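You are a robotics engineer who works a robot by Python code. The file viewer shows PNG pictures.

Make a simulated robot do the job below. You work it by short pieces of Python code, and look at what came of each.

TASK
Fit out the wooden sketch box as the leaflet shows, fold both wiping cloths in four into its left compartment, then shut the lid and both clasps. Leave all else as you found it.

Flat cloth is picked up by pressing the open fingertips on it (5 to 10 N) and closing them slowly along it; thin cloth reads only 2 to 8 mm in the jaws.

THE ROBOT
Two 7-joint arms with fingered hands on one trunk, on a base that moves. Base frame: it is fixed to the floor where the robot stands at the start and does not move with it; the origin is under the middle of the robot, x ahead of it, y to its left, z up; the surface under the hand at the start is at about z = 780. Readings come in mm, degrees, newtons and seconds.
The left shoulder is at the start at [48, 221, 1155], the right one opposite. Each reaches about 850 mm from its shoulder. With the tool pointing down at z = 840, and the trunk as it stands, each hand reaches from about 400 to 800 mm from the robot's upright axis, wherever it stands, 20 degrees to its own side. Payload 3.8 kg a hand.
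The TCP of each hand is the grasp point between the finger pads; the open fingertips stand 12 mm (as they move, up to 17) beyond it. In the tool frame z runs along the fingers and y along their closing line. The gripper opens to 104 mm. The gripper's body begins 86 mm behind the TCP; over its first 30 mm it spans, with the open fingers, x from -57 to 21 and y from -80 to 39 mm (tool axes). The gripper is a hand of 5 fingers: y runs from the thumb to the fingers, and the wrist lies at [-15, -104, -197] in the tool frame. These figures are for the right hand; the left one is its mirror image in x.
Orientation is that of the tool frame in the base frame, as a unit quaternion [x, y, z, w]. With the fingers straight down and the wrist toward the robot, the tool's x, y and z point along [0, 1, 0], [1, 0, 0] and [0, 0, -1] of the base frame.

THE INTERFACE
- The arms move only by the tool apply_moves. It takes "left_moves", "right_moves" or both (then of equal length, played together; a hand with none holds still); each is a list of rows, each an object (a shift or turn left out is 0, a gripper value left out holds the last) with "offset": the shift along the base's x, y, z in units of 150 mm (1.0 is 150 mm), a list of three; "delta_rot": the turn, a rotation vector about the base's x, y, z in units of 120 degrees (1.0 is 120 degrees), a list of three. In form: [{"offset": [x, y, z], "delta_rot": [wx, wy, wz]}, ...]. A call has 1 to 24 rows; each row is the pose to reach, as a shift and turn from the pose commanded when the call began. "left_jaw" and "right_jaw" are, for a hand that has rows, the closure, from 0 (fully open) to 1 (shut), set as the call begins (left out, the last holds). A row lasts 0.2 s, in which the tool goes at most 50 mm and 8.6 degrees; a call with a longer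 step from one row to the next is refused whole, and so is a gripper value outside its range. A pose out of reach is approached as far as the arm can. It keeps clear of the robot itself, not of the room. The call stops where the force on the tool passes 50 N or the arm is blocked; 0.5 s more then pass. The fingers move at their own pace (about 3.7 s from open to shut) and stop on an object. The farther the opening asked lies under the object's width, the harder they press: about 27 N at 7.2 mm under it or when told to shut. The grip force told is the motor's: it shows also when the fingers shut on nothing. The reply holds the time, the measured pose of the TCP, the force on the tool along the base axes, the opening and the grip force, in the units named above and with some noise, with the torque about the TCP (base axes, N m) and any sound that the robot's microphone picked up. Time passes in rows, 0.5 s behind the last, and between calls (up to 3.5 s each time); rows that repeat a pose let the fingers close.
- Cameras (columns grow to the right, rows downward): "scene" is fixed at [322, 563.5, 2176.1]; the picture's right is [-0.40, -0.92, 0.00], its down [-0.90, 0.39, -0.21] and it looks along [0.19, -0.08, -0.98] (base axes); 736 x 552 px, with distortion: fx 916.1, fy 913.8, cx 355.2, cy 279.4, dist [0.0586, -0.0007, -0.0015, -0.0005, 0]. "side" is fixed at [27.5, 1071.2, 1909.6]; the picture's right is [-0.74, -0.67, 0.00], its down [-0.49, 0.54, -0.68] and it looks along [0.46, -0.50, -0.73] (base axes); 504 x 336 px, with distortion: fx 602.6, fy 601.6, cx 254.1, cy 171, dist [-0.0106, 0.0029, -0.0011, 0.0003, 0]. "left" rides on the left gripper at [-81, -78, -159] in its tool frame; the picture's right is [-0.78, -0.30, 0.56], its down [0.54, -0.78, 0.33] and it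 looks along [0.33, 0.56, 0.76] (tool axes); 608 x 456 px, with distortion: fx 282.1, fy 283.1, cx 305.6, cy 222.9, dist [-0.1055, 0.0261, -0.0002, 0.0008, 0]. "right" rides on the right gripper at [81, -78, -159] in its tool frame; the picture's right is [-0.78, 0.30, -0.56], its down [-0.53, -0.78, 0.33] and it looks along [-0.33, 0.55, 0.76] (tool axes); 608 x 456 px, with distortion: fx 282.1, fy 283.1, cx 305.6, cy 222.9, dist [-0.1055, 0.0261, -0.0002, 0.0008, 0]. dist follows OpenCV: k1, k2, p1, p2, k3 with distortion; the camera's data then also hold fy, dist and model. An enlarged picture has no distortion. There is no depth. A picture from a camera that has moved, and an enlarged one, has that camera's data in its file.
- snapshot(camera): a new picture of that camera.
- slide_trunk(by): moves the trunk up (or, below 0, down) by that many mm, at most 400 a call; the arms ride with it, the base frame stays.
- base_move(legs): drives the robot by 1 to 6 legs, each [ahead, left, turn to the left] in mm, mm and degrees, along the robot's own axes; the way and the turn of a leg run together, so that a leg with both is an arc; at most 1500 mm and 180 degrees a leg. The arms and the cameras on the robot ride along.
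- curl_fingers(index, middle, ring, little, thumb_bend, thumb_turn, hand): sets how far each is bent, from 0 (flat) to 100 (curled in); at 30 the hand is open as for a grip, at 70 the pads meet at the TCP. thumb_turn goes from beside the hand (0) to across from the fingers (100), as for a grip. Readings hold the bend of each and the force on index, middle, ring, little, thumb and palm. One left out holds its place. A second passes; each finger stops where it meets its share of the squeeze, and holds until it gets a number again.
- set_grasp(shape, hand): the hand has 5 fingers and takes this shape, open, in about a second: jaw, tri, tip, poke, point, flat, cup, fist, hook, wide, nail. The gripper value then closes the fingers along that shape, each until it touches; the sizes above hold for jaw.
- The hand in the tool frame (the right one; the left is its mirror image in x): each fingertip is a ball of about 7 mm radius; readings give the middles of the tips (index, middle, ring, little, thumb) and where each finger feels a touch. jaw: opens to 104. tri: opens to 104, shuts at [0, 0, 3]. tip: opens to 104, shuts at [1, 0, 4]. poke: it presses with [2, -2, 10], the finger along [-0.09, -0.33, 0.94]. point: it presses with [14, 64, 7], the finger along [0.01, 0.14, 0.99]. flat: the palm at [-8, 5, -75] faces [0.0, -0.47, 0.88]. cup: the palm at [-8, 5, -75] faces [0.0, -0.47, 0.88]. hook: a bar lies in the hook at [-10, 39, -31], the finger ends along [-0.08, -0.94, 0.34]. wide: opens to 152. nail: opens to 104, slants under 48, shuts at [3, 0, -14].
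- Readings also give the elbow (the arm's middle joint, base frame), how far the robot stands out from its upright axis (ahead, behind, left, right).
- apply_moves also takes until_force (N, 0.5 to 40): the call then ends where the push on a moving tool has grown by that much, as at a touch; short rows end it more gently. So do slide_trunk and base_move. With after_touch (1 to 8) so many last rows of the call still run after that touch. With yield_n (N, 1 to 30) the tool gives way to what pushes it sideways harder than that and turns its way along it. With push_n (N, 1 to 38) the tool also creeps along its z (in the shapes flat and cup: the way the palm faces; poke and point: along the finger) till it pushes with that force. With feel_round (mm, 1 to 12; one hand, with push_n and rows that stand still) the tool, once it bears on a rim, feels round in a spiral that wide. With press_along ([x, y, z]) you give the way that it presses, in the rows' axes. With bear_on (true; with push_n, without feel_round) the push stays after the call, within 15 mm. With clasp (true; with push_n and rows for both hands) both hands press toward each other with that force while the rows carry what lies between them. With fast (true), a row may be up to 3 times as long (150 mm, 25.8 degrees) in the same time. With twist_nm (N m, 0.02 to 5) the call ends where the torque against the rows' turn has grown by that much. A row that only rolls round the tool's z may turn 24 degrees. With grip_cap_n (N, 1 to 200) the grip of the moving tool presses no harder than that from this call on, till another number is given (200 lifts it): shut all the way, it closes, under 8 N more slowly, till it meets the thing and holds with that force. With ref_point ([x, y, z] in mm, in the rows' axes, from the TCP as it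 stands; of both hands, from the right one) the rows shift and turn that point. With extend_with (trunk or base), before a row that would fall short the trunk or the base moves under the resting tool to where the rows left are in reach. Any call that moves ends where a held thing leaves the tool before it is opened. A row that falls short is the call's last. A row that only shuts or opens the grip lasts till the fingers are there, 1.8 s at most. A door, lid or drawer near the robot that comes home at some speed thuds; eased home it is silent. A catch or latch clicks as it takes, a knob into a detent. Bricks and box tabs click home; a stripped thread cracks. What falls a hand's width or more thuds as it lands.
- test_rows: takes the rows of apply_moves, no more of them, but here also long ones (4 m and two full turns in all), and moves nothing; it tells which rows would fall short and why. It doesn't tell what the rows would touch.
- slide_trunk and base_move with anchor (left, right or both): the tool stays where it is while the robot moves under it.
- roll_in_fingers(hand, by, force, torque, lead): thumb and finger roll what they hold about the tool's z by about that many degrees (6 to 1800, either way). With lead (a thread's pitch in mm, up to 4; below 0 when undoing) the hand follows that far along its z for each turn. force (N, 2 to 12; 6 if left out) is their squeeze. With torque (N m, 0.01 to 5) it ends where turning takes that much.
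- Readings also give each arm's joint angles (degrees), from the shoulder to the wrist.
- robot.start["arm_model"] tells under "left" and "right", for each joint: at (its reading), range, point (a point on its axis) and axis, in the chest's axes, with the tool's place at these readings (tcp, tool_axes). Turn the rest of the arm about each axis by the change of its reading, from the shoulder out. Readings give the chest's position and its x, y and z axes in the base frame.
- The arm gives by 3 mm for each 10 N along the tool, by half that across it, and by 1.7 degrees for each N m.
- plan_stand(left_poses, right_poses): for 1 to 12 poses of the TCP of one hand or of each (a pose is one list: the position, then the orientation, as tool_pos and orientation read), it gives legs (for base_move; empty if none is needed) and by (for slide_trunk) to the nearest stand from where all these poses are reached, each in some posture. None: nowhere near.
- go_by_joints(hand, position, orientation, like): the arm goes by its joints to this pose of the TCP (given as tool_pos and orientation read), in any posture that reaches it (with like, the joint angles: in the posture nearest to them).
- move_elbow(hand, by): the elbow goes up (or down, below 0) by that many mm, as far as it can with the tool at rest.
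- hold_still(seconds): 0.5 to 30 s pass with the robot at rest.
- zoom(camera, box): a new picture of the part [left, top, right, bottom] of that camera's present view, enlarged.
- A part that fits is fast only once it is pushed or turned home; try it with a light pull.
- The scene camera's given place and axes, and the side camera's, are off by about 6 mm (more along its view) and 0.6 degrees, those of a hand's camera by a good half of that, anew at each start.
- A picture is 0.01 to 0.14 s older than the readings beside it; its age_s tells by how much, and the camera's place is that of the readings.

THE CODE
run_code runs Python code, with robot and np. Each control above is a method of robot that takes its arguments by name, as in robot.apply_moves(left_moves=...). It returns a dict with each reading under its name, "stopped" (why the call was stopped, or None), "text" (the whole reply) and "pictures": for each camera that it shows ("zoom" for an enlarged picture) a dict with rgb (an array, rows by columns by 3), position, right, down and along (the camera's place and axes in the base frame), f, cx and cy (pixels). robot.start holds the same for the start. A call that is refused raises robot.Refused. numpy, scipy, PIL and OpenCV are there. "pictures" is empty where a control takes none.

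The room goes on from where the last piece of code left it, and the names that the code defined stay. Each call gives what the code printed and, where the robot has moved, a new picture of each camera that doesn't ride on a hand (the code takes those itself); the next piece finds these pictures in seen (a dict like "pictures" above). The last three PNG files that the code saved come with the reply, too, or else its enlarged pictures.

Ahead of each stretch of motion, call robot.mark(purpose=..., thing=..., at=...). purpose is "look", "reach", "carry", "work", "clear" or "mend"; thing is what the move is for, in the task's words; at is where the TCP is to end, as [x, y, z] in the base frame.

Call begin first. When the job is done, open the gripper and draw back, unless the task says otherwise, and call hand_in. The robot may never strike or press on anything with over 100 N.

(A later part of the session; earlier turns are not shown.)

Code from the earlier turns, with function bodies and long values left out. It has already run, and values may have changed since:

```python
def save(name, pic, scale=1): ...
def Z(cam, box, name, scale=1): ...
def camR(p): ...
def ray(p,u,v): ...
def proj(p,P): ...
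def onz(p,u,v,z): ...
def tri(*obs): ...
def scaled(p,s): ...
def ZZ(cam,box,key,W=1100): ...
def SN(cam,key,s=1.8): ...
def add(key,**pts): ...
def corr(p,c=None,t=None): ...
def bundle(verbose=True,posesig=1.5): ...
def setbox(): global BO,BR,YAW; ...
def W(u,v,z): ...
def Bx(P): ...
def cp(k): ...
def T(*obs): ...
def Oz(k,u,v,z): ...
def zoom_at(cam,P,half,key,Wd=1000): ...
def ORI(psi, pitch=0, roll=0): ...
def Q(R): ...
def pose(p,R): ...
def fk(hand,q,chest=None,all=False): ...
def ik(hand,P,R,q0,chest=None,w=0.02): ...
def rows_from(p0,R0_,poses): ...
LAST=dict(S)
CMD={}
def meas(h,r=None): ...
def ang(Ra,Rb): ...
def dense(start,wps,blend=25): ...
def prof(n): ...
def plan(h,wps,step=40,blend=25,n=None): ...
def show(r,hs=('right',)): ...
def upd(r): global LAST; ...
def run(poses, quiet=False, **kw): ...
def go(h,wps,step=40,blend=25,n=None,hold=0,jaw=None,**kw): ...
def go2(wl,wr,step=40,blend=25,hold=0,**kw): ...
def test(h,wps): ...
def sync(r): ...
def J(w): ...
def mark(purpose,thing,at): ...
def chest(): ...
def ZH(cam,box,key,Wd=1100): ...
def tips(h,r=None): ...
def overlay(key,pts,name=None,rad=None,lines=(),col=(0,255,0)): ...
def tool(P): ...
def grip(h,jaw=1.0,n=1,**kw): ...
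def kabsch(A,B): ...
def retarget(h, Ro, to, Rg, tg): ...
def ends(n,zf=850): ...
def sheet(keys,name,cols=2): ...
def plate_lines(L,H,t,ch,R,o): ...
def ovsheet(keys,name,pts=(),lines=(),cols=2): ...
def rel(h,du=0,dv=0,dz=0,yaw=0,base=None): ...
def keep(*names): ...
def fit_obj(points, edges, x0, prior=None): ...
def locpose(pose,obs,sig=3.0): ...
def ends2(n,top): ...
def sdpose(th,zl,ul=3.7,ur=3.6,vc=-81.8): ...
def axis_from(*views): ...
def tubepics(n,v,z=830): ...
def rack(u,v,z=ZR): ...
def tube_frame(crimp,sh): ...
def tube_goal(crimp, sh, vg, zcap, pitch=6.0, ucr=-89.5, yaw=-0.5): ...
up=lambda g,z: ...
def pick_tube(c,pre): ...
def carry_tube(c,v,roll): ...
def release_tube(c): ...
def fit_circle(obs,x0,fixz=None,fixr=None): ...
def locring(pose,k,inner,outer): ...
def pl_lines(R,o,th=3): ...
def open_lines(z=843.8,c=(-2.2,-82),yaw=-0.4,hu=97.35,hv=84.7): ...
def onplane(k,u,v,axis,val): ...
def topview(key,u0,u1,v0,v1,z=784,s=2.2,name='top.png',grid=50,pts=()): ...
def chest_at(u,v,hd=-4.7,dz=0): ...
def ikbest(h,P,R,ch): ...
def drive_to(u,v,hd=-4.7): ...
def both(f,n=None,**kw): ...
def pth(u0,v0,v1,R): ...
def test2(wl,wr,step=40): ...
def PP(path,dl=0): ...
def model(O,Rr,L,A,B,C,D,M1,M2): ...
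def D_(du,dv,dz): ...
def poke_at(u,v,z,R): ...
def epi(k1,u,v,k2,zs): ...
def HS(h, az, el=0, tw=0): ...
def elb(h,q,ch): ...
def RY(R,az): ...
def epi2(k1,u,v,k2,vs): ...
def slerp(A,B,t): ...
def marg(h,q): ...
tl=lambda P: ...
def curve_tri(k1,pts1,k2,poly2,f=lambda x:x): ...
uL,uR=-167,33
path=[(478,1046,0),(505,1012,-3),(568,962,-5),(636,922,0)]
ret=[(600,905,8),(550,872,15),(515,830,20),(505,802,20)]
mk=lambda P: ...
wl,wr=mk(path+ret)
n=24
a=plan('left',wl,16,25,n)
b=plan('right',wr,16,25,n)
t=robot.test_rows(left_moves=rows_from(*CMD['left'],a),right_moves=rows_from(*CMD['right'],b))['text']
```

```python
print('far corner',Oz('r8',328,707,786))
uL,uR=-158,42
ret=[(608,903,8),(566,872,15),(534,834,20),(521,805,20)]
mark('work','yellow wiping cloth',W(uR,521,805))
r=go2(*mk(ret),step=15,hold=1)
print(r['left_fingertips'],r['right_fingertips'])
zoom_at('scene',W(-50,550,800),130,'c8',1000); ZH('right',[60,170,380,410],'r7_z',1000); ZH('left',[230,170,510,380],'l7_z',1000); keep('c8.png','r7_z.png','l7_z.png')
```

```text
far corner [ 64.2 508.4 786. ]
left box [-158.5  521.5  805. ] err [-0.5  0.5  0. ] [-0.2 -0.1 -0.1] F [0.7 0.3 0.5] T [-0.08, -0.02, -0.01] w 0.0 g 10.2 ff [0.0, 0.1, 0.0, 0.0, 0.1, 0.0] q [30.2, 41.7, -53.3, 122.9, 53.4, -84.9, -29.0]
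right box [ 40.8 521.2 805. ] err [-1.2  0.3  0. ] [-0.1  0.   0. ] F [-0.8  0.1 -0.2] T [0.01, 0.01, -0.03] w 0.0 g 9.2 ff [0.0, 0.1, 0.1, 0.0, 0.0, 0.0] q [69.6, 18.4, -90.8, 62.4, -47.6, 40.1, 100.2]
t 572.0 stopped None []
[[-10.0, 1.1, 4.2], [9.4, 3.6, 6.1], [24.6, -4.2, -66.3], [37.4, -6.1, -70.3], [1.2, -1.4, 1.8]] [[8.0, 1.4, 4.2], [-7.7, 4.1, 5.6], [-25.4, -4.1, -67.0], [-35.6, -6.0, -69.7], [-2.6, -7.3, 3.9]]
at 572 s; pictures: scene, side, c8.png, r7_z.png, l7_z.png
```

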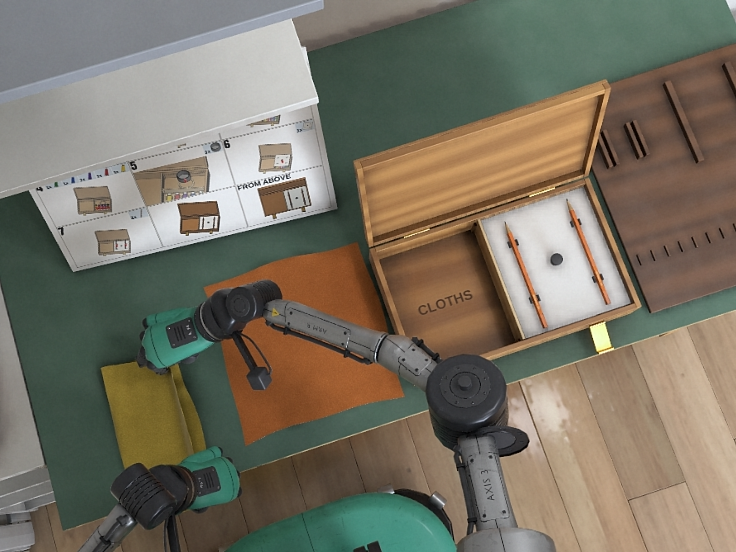

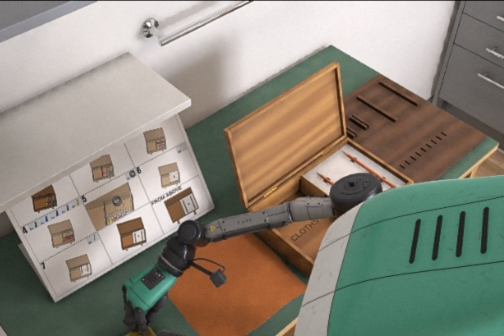

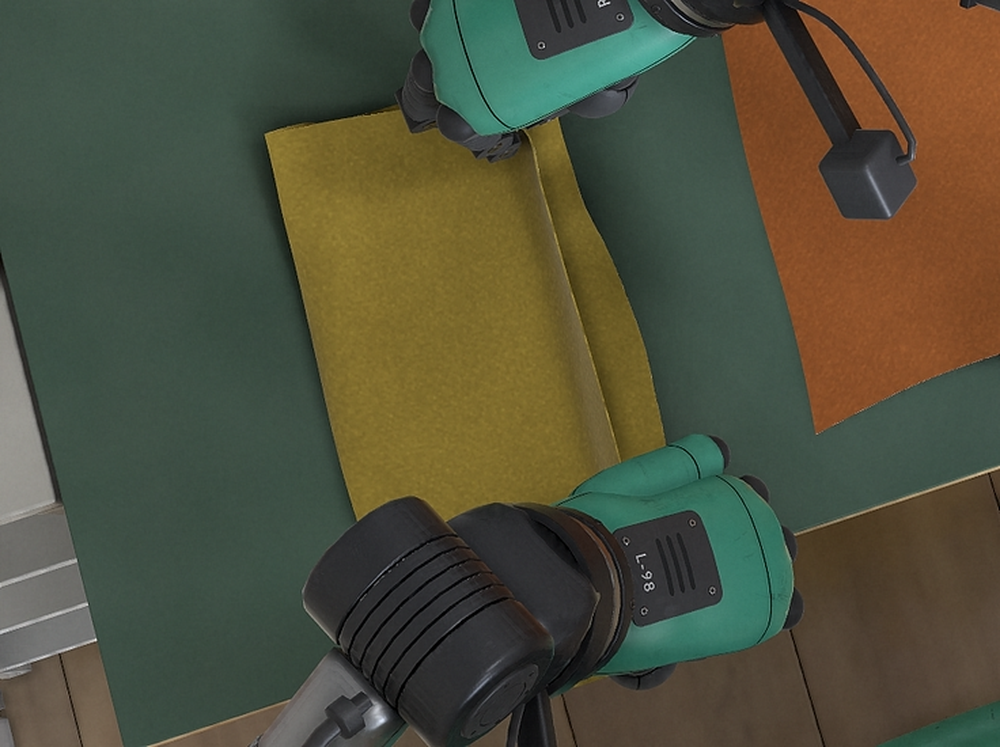

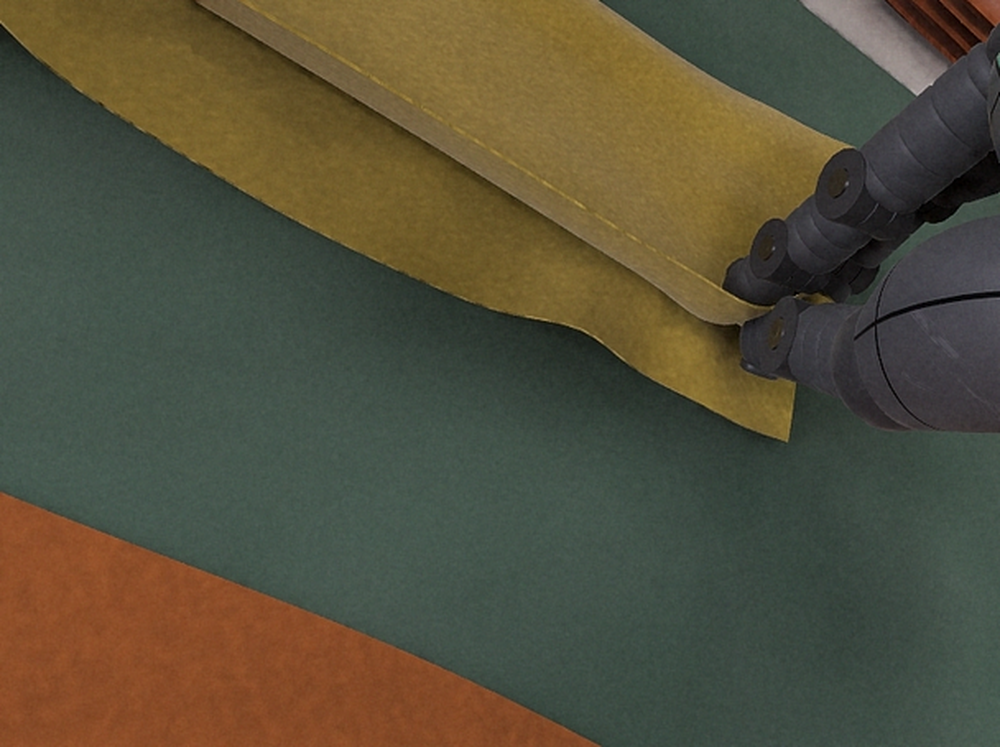

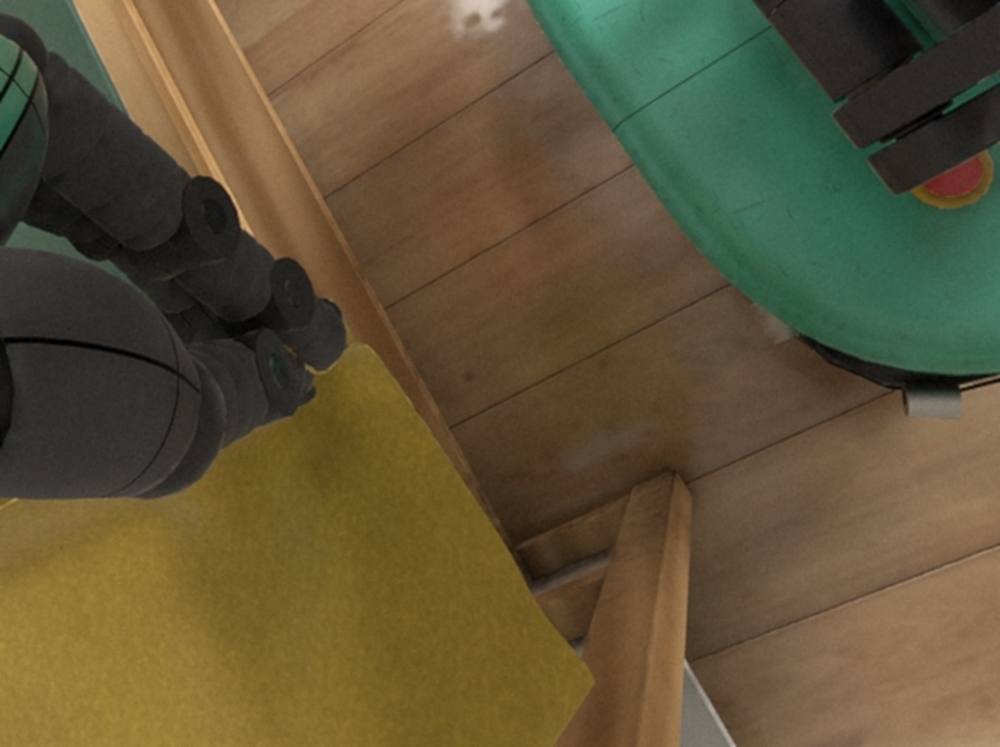

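```python
mark('clear','yellow wiping cloth',W(uR,495,880))
r=go2(*mk([(517,804,20)]),step=2.5,hold=3,left_jaw=J(22),right_jaw=J(22))
r=go2(*mk([(506,828,20),(480,890,12)]),step=20,hold=0)
zoom_at('scene',W(-50,550,800),130,'c8',1000); ZH('right',[60,170,380,410],'r7_z',1000); SN('left','l7',1.6); keep('c8.png','r7_z.png','l7.png')
```

```text
left box [-158.4  517.1  804. ] err [-0.4  0.2  0. ] [-0.2 -0.1  0. ] F [ 0.1 -0.1  0.3] T [0.0, 0.01, -0.01] w 23.8 g 0.0 ff [0.1, 0.1, 0.1, 0.1, 0.0, 0.1] q [30.4, 40.9, -53.7, 122.5, 52.9, -85.1, -28.7]
right box [ 42.1 517.7 804.1] err [0.1 0.7 0.1] [-0.1  0.   0. ] F [ 0.2 -0.2 -0.2] T [0.03, 0.04, 0.0] w 23.0 g 0.2 ff [0.0, 0.0, 0.1, 0.0, 0.1, 0.0] q [69.5, 18.7, -90.6, 62.4, -47.5, 40.4, 99.8]
t 573.5 stopped None []
left box [-158.5  480.5  889.5] err [-0.5  0.6 -0.5] [-0.1 -0.2  0.1] F [-0.1  0.2 -0.2] T [-0.05, 0.0, 0.0] w 23.4 g 0.1 ff [0.0, 0.1, 0.0, 0.0, 0.1, 0.0] q [34.6, 36.8, -46.7, 128.8, 61.7, -90.9, -23.5]
right box [ 41.4 480.2 889.8] err [-0.6  0.2 -0.2] [-0.1  0.  -0.1] F [ 0.1 -0.3 -0.3] T [0.05, 0.03, -0.01] w 23.0 g 0.1 ff [0.0, 0.1, 0.0, 0.1, 0.0, 0.1] q [85.4, 27.2, -97.9, 77.7, -53.1, 42.3, 118.8]
t 575.3 stopped None []
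at 575 s; pictures: scene, side, c8.png, r7_z.png, l7.png
```

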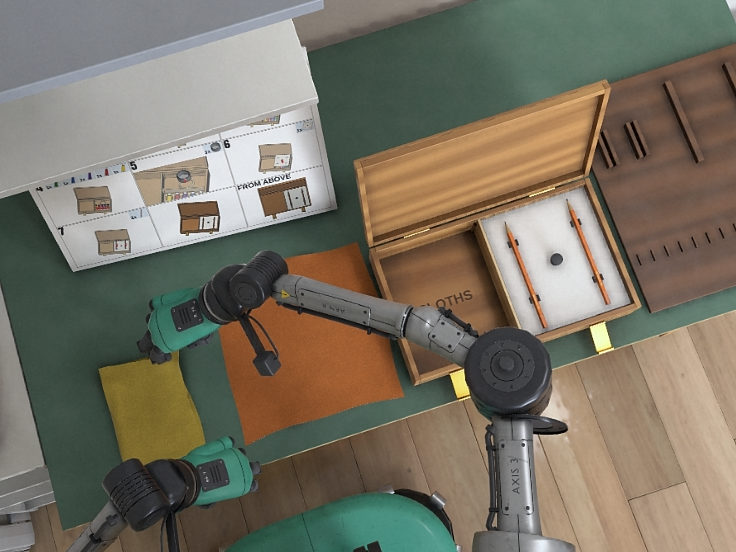

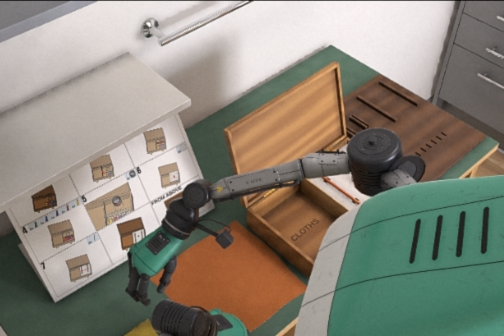

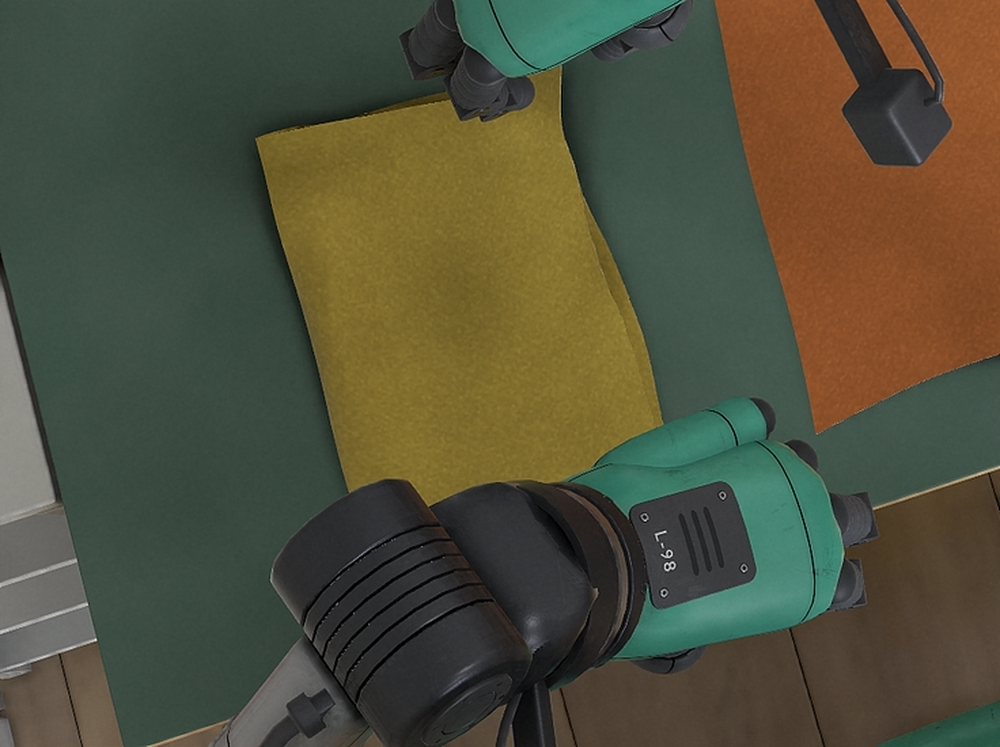

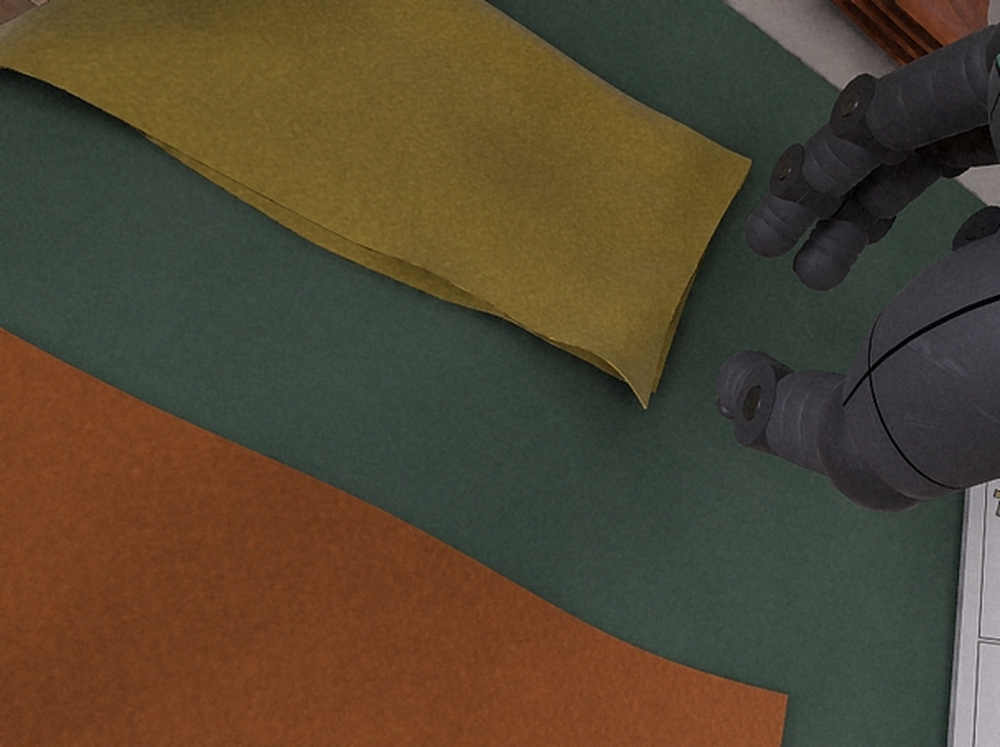

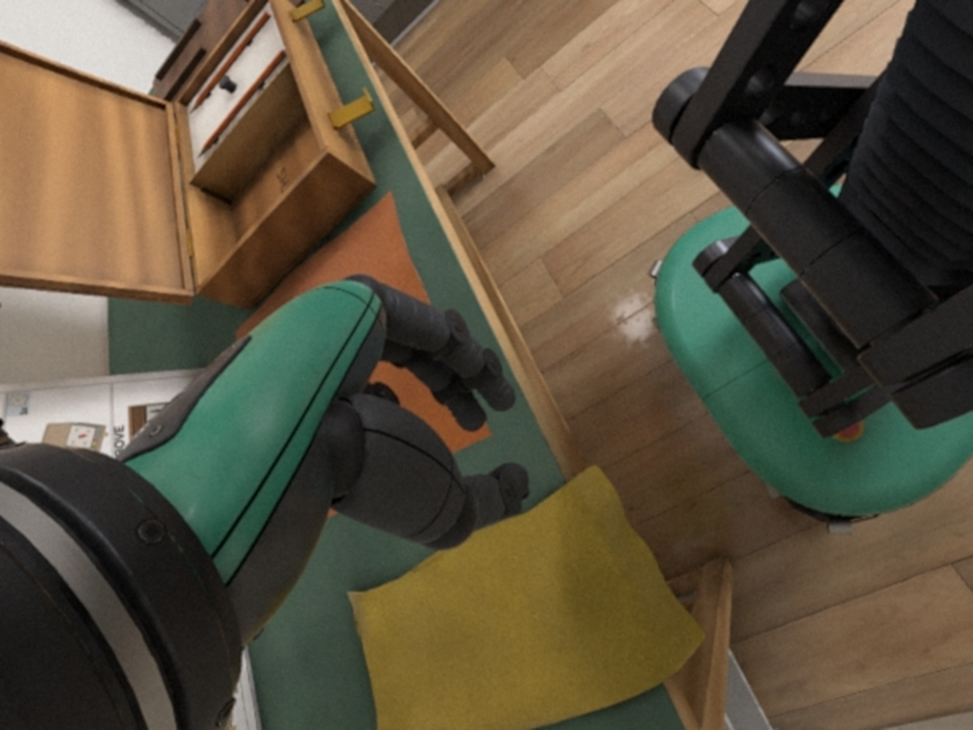

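```python
print('crease',Oz('c8',256,138,792),Oz('c8',345,480,792))
wl=[(W(-87,412,935),ORI(-90))]; wr=[(W(121,403,935),ORI(90))]
test2(wl,wr,30)
for dz in(0,-100):
    ch=chest_at(*Bx(np.array([*LAST['robot x, y, heading'][:2],0]))[:2],LAST['robot x, y, heading'][2],dz)
    print(dz,[ (round(e),q.round(0)) for q,e in [ik('right',W(121,403,800),ORI(90),np.array(LAST['right_joint angles']),ch),ik('right',W(50,410,1070),ORI(90),np.array(LAST['right_joint angles']),ch),ik('left',W(-160,290,920),ORI(-90),np.array(LAST['left_joint angles']),ch),ik('left',W(-160,410,1070),ORI(-90),np.array(LAST['left_joint angles']),ch)]])
print(LAST['chest position'],LAST['trunk travel left (down, up)'])
```

```text
crease [ 71.3 617.  792. ] [-67.7 619.7 792. ]
dist [201. 203. 205. 207. 208.]
every row is in reach
left fingertips at the last pose, as now bent (base frame): [[446.0, 661.0, 931.0], [464.0, 660.0, 931.0], [482.0, 683.0, 990.0], [493.0, 683.0, 997.0], [458.0, 697.0, 932.0]]
right fingertips at the last pose, as now bent (base frame): [[657.0, 672.0, 931.0], [672.0, 670.0, 931.0], [687.0, 643.0, 991.0], [698.0, 641.0, 997.0], [661.0, 632.0, 932.0]]
0 [(0, array([ 79.,  12., -98.,  38., -52.,  58., 100.])), (0, array([108.,  33., -97.,  81., -53.,  65., 133.])), (0, array([ 42.,   8., -57., 113.,  51., -85., -15.])), (0, array([  55.,   20.,  -38.,  128.,   78., -101.,   -6.]))]
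-100 [(0, array([ 90.,  20., -99.,  53., -53.,  60., 112.])), (0, array([116.,  29., -93.,  73., -49.,  75., 136.])), (0, array([ 53.,   3., -52., 114.,  59., -95.,  -6.])), (0, array([  72.,   15.,  -34.,  120.,   90., -106.,    2.]))]
[74.5, 724.7, 1198.3] [-270.0, 186.0]
at 575 s; pictures: scene, side
```

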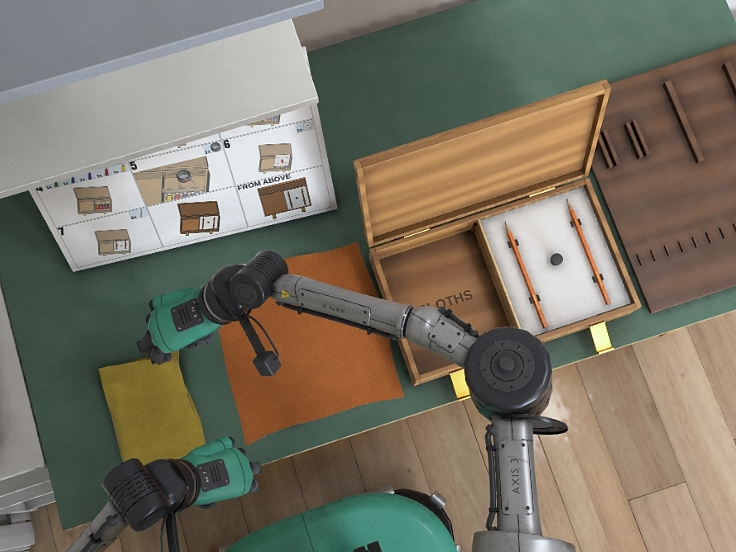

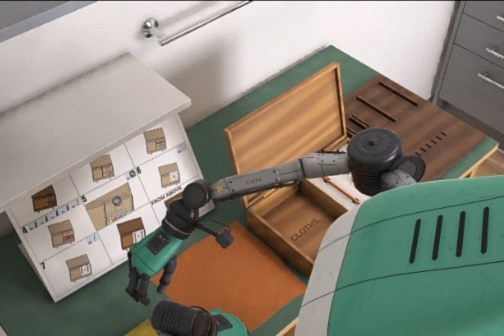

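```python
mark('reach','orange wiping cloth',W(121,403,800))
wl=[(W(-95,420,880),ORI(-90,0,2)),(W(-87,412,815),ORI(-90))]; wr=[(W(112,412,880),ORI(90,0,2)),(W(121,403,815),ORI(90))]
r=go2(wl,wr,step=28,hold=1,left_jaw=J(33),right_jaw=J(33))
ZH('right',[200,190,400,340],'r7_z',900); ZH('left',[220,190,420,340],'l7_z',900); keep('r7_z.png','l7_z.png')
for h in('left','right'): print([Bx(t).round(1) for t in tips(h)[[0,1,4]]])
```

```text
left box [-87.  412.  814.8] err [ 0.   0.  -0.2] [ 0.1 -0.   0.2] F [-0.5  0.5  0.2] T [-0.07, -0.07, 0.03] w 33.9 g 0.0 ff [0.0, 0.0, 0.0, 0.0, 0.1, 0.0] q [33.4, 25.8, -49.0, 104.7, 61.4, -73.6, -39.4]
right box [120.5 403.  814.6] err [-0.5  0.1 -0.4] [-0.  -0.1  0. ] F [-0.1 -0.3 -0.4] T [0.05, 0.01, -0.03] w 32.0 g 0.1 ff [0.0, 0.0, 0.0, 0.0, 0.0, 0.0] q [80.6, 13.9, -98.3, 42.1, -52.9, 57.3, 102.9]
t 577.5 stopped None []
[array([-95.9, 388.7, 810.5]), array([-78.3, 388.5, 810.7]), array([-87.1, 438.4, 811.9])]
[array([111.7, 426.2, 810. ]), array([128.7, 425.8, 810.7]), array([120.5, 379.1, 810.9])]
at 578 s; pictures: scene, side, r7_z.png, l7_z.png
```

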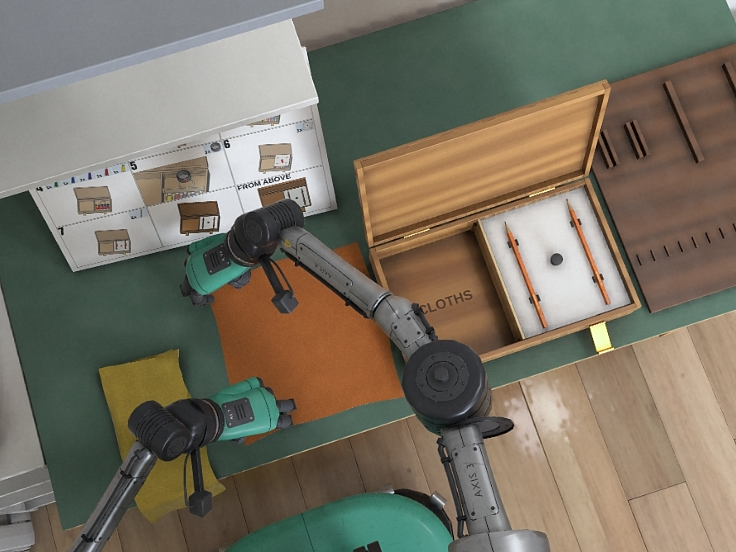

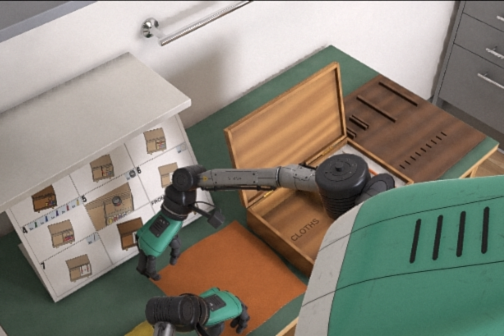

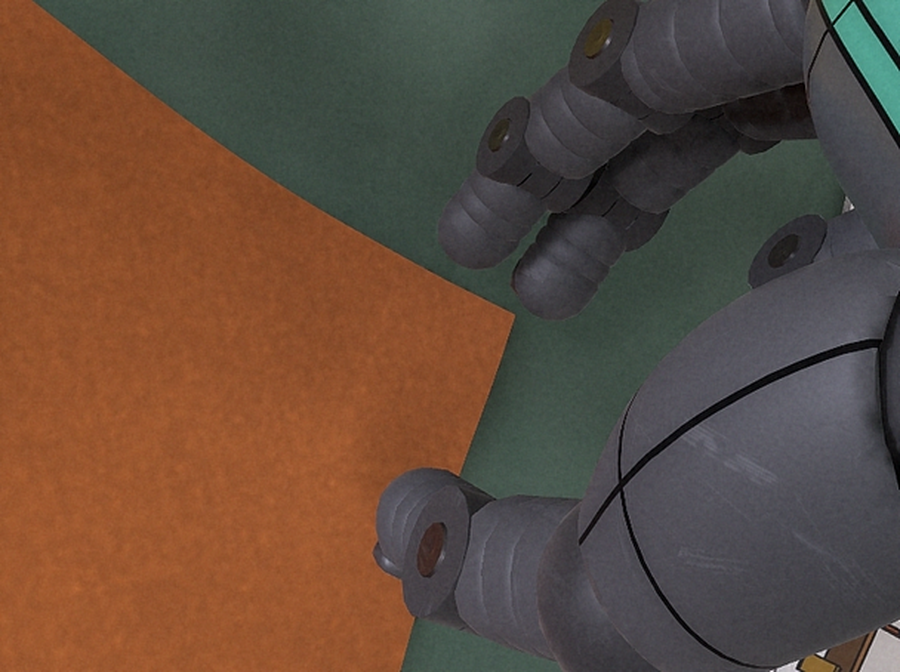

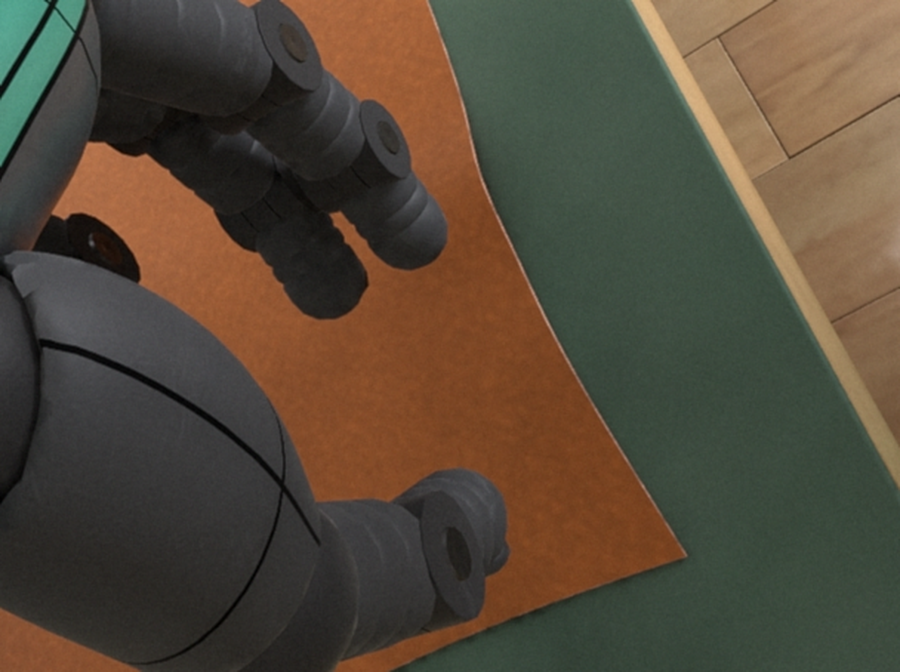

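```python
for z in(786,789):
    print('R corner',Oz('r7_z',515,315,z),Oz('r7_z',300,195,z),Oz('r7_z',462,470,z))
    print('L corner',Oz('l7_z',686,557,z),Oz('l7_z',480,175,z),Oz('l7_z',480,630,z))
print('R balls',Oz('r7_z',477,230,810),Oz('r7_z',553,282,810.7),Oz('r7_z',422,512,811))
print('L balls',Oz('l7_z',408,232,810.5),Oz('l7_z',328,280,810.7),Oz('l7_z',462,514,812))
```

```text
R corner [140.9 431.6 786. ] [ 92.1 428.5 786. ] [140.5 399.2 786. ]
L corner [-110.6  449.1  786. ] [-103.7  371.8  786. ] [-73.4 445.6 786. ]
R corner [139.2 429.9 789. ] [ 91.3 426.8 789. ] [138.8 398.  789. ]
L corner [-111.6  449.7  789. ] [-104.7  373.7  789. ] [-74.9 446.3 789. ]
R balls [115.6 427.6 810. ] [132.2 426.9 810.7] [122.4 380.3 811. ]
L balls [-96.6 388.9 810.5] [-79.5 388.5 810.7] [-89.9 435.8 812. ]
at 578 s; pictures: none, as the robot has not moved
```

```python
r=go2([(W(-84,414,799),ORI(-90))],[(W(117,397,799),ORI(90))],step=9)
mark('work','orange wiping cloth',W(117,397,795))
r=both(lambda h:[CMD[h]]*5,push_n=5)
r=both(lambda h:[CMD[h]]*8,push_n=5,left_jaw=1.0,right_jaw=1.0,grip_cap_n=7.5)
print(r['left_fingertips'],r['right_fingertips'])
ZH('right',[200,190,400,340],'r7_z',900); ZH('left',[220,190,420,340],'l7_z',900); keep('r7_z.png','l7_z.png')
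```

```text
left box [-84.3 414.7 798.5] err [-0.2  0.7 -0.5] [ 0.1 -0.   0.2] F [-0.3  0.4  0.4] T [-0.04, -0.05, 0.02] w 33.9 g 0.1 ff [0.0, 0.0, 0.0, 0.1, 0.0, 0.0] q [32.6, 25.8, -49.4, 102.4, 61.4, -71.8, -41.6]
right box [116.8 396.9 799.4] err [-0.2 -0.1  0.4] [-0.  -0.1  0. ] F [ 0.1 -0.2  0. ] T [0.02, 0.03, -0.01] w 32.0 g 0.1 ff [0.1, 0.1, 0.0, 0.1, 0.0, 0.1] q [79.0, 14.3, -98.2, 41.7, -52.9, 56.5, 101.4]
t 578.4 stopped None []
left box [-85.  414.7 791.3] err [0. 0. 0.] [0. 0. 0.] F [0.  0.3 4.1] T [0.12, -0.07, 0.01] w 34.3 g 0.0 ff [0.0, 0.0, 0.1, 0.0, 0.6, 0.0] q [32.2, 25.6, -49.7, 101.5, 61.1, -70.9, -42.4]
right box [117.  397.9 791.9] err [0. 0. 0.] [0. 0. 0.] F [-0.6 -1.3  6.5] T [-0.11, 0.08, 0.0] w 32.8 g 0.1 ff [0.1, 0.0, 0.1, 0.1, 0.0, 0.0] q [78.1, 12.9, -98.0, 39.2, -52.7, 56.6, 100.1]
t 579.9 stopped None []
left box [-84.9 415.1 790.8] err [0. 0. 0.] [0. 0. 0.] F [0.1 0.7 5.2] T [0.06, -0.03, 0.01] w 0.0 g 7.8 ff [0.0, 0.0, 0.0, 0.1, 0.0, 0.1] q [32.1, 25.7, -49.7, 101.5, 61.1, -70.9, -42.4]
right box [116.3 398.5 792.7] err [0. 0. 0.] [0. 0. 0.] F [-0.1 -0.2  5.5] T [0.04, 0.0, -0.01] w 0.0 g 7.1 ff [0.0, 0.1, 0.0, 0.0, 0.0, 0.0] q [78.1, 13.3, -98.0, 39.9, -52.7, 56.4, 100.3]
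t 583.5 stopped None []
[[-8.2, 1.7, 3.3], [8.6, -0.1, 2.7], [24.9, -4.6, -65.3], [36.3, -4.5, -70.7], [-0.1, -7.2, 1.9]] [[10.0, 1.7, 4.2], [-9.0, 1.8, 5.6], [-24.7, -4.2, -66.3], [-36.5, -5.8, -70.2], [-1.3, -11.1, 4.5]]
at 584 s; pictures: scene, side, r7_z.png, l7_z.png
```

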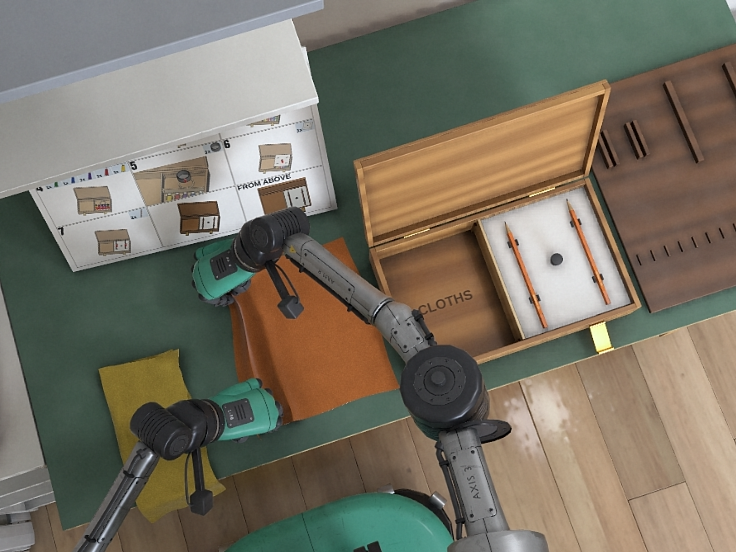

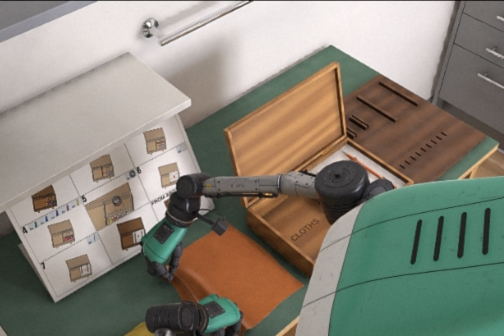

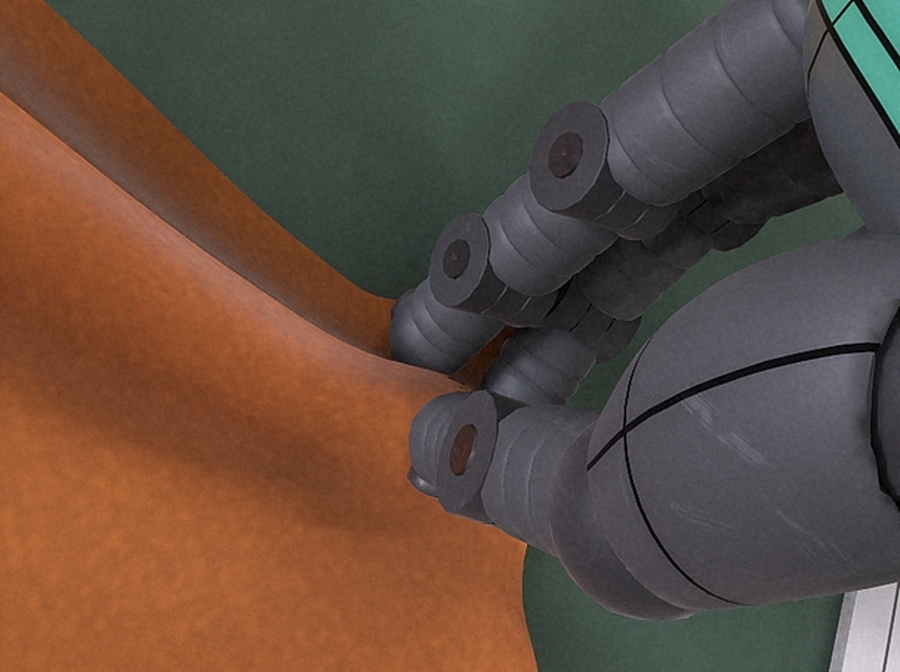

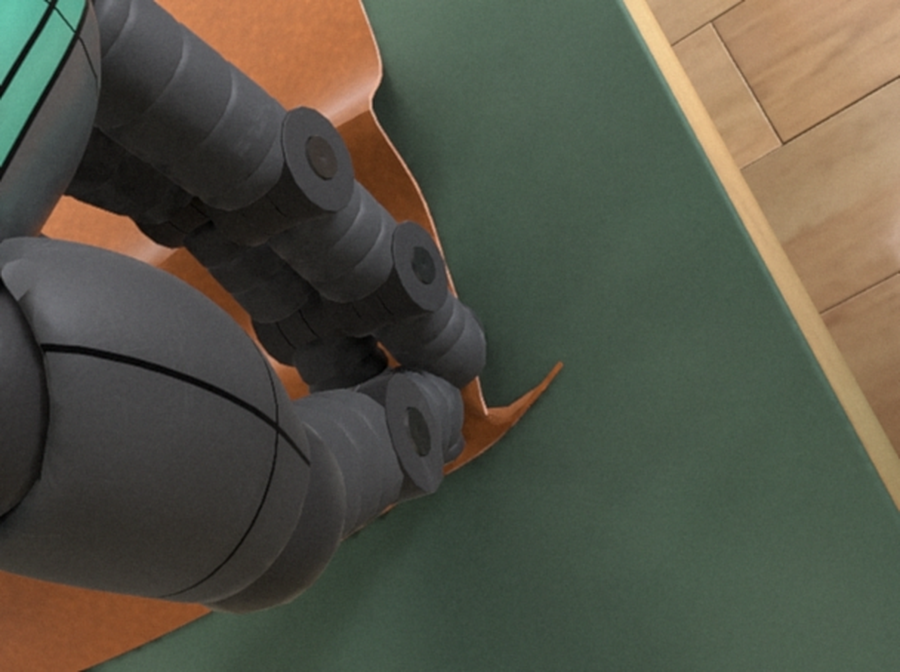

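```python
mark('mend','corner of the orange wiping cloth',W(-82,400,795))
r=go('left',[(W(-83,410,815),ORI(-90))],step=9,hold=1,jaw=J(33))
ZH('left',[220,190,420,340],'l7_z',900); zoom_at('scene',W(-50,380,790),70,'c8',900); keep('l7_z.png','c8.png')
```

```text
left box [-82.3 409.1 813.5] err [ 0.6 -0.9 -1.5] [-0.3  0.1 -0.3] F [-0.3  0.3  0.1] T [-0.04, -0.05, 0.01] w 31.6 g 0.0 ff [0.0, 0.0, 0.0, 0.1, 0.0, 0.0] q [34.0, 25.0, -49.1, 102.8, 62.3, -73.3, -40.8]
t 585.0 stopped None []
at 585 s; pictures: scene, side, l7_z.png, c8.png
```

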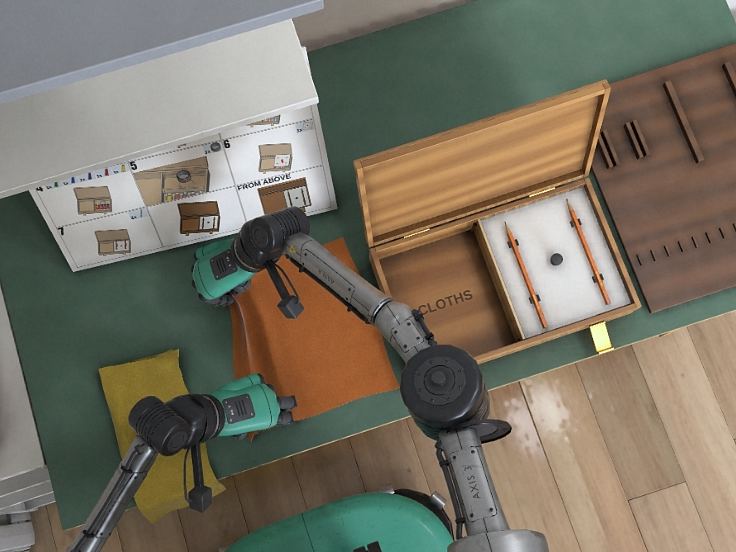

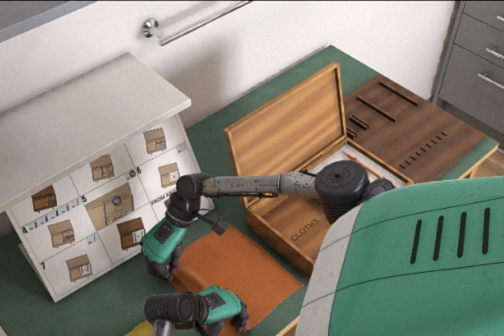

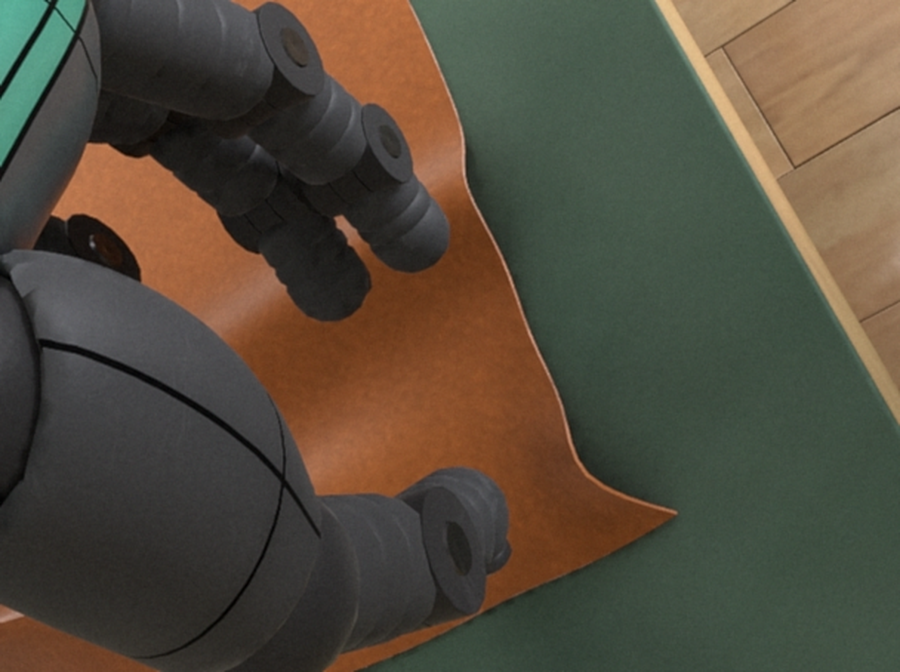

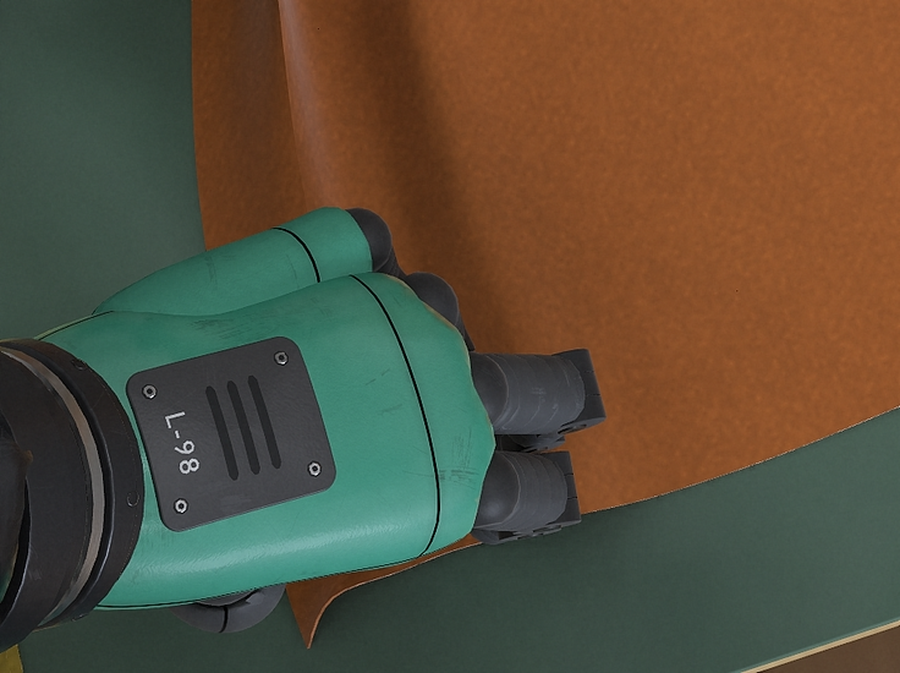

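```python
print(T(('l7_z',677,513),('c8',308,648)))
r=go('left',[(W(-81,412,797),ORI(-90,0,4))],step=9)
r=run({'left':[CMD['left']]*5},push_n=5)
r=run({'left':[CMD['left']]*8},push_n=5,left_jaw=1.0,grip_cap_n=7.5)
print(r['left_fingertips'],r['right_fingertips'])
ZH('left',[220,190,420,340],'l7_z',900); keep('l7_z.png')
```

```text
(array([-104.5,  435.7,  771.4]), [1.2, 1.2])
left box [-80.4 411.  795.1] err [ 0.5 -1.1 -1.9] [-0.1  0.1 -0.3] F [-0.5  0.4  0.4] T [-0.05, -0.08, 0.03] w 31.6 g 0.0 ff [0.0, 0.0, 0.1, 0.0, 0.0, 0.1] q [35.2, 23.5, -51.7, 100.1, 58.9, -74.3, -39.8]
t 586.3 stopped None []
left box [-80.9 411.  792.3] err [0. 0. 0.] [0. 0. 0.] F [-1.3 -0.6  5.8] T [-0.11, -0.02, -0.01] w 32.4 g 0.1 ff [0.0, 0.0, 0.0, 0.1, 0.0, 0.0] q [34.8, 23.7, -51.6, 100.0, 59.0, -73.6, -40.4]
t 587.4 stopped None []
left box [-80.8 411.2 791.4] err [0. 0. 0.] [0. 0. 0.] F [-1.9 -0.1  4.9] T [0.02, -0.08, 0.01] w 0.0 g 7.8 ff [0.0, 0.0, 0.0, 0.0, 0.0, 0.0] q [34.9, 23.6, -51.8, 99.8, 58.8, -73.7, -40.3]
t 590.8 stopped None []
[[-9.1, 2.6, 4.2], [8.7, 0.4, 3.8], [25.2, -3.5, -65.4], [37.0, -5.7, -70.1], [-0.1, -3.8, 4.0]] [[10.0, 1.7, 4.2], [-9.0, 1.8, 5.6], [-24.7, -4.2, -66.3], [-36.5, -5.8, -70.2], [-1.3, -11.1, 4.5]]
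at 591 s; pictures: scene, side, l7_z.png
```

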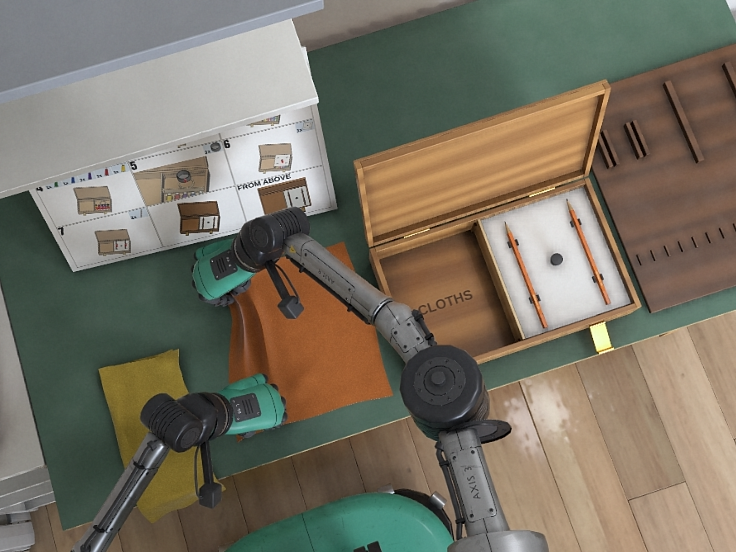

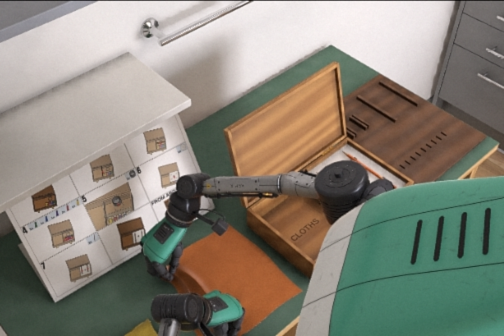

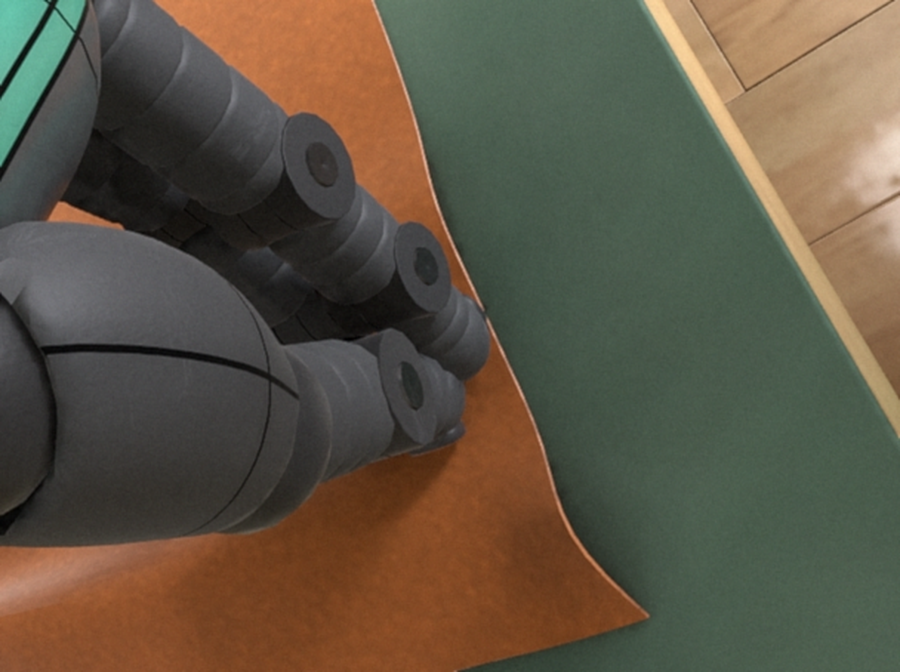

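```python
print('corner',Oz('l7_z',649,615,786),'edge',Oz('l7_z',460,670,786),'front',Oz('l7_z',555,495,790),Oz('l7_z',490,320,786))
r=go('left',[(W(-82,418,808),ORI(-90,0,3)),(W(-82,428,815),ORI(-90,0,2))],step=10,blend=6,hold=1,jaw=J(33))
ZH('left',[220,190,420,340],'l7_z',900); zoom_at('scene',W(-30,400,790),80,'c8',900); keep('l7_z.png','c8.png')
```

```text
corner [-102.7  457.9  786. ] edge [-72.5 453.6 786. ] front [-98.5 438.9 790. ] [-98.4 409.6 786. ]
left box [-82.3 428.4 812.8] err [-0.3  0.4 -2.2] [0.1 0.2 0.1] F [-0.2  0.1  0.1] T [-0.03, -0.03, 0.0] w 33.1 g 0.0 ff [0.0, 0.0, 0.0, 0.0, 0.0, 0.0] q [34.2, 27.1, -48.8, 104.1, 62.2, -74.9, -40.1]
t 592.3 stopped None []
at 592 s; pictures: scene, side, l7_z.png, c8.png
```

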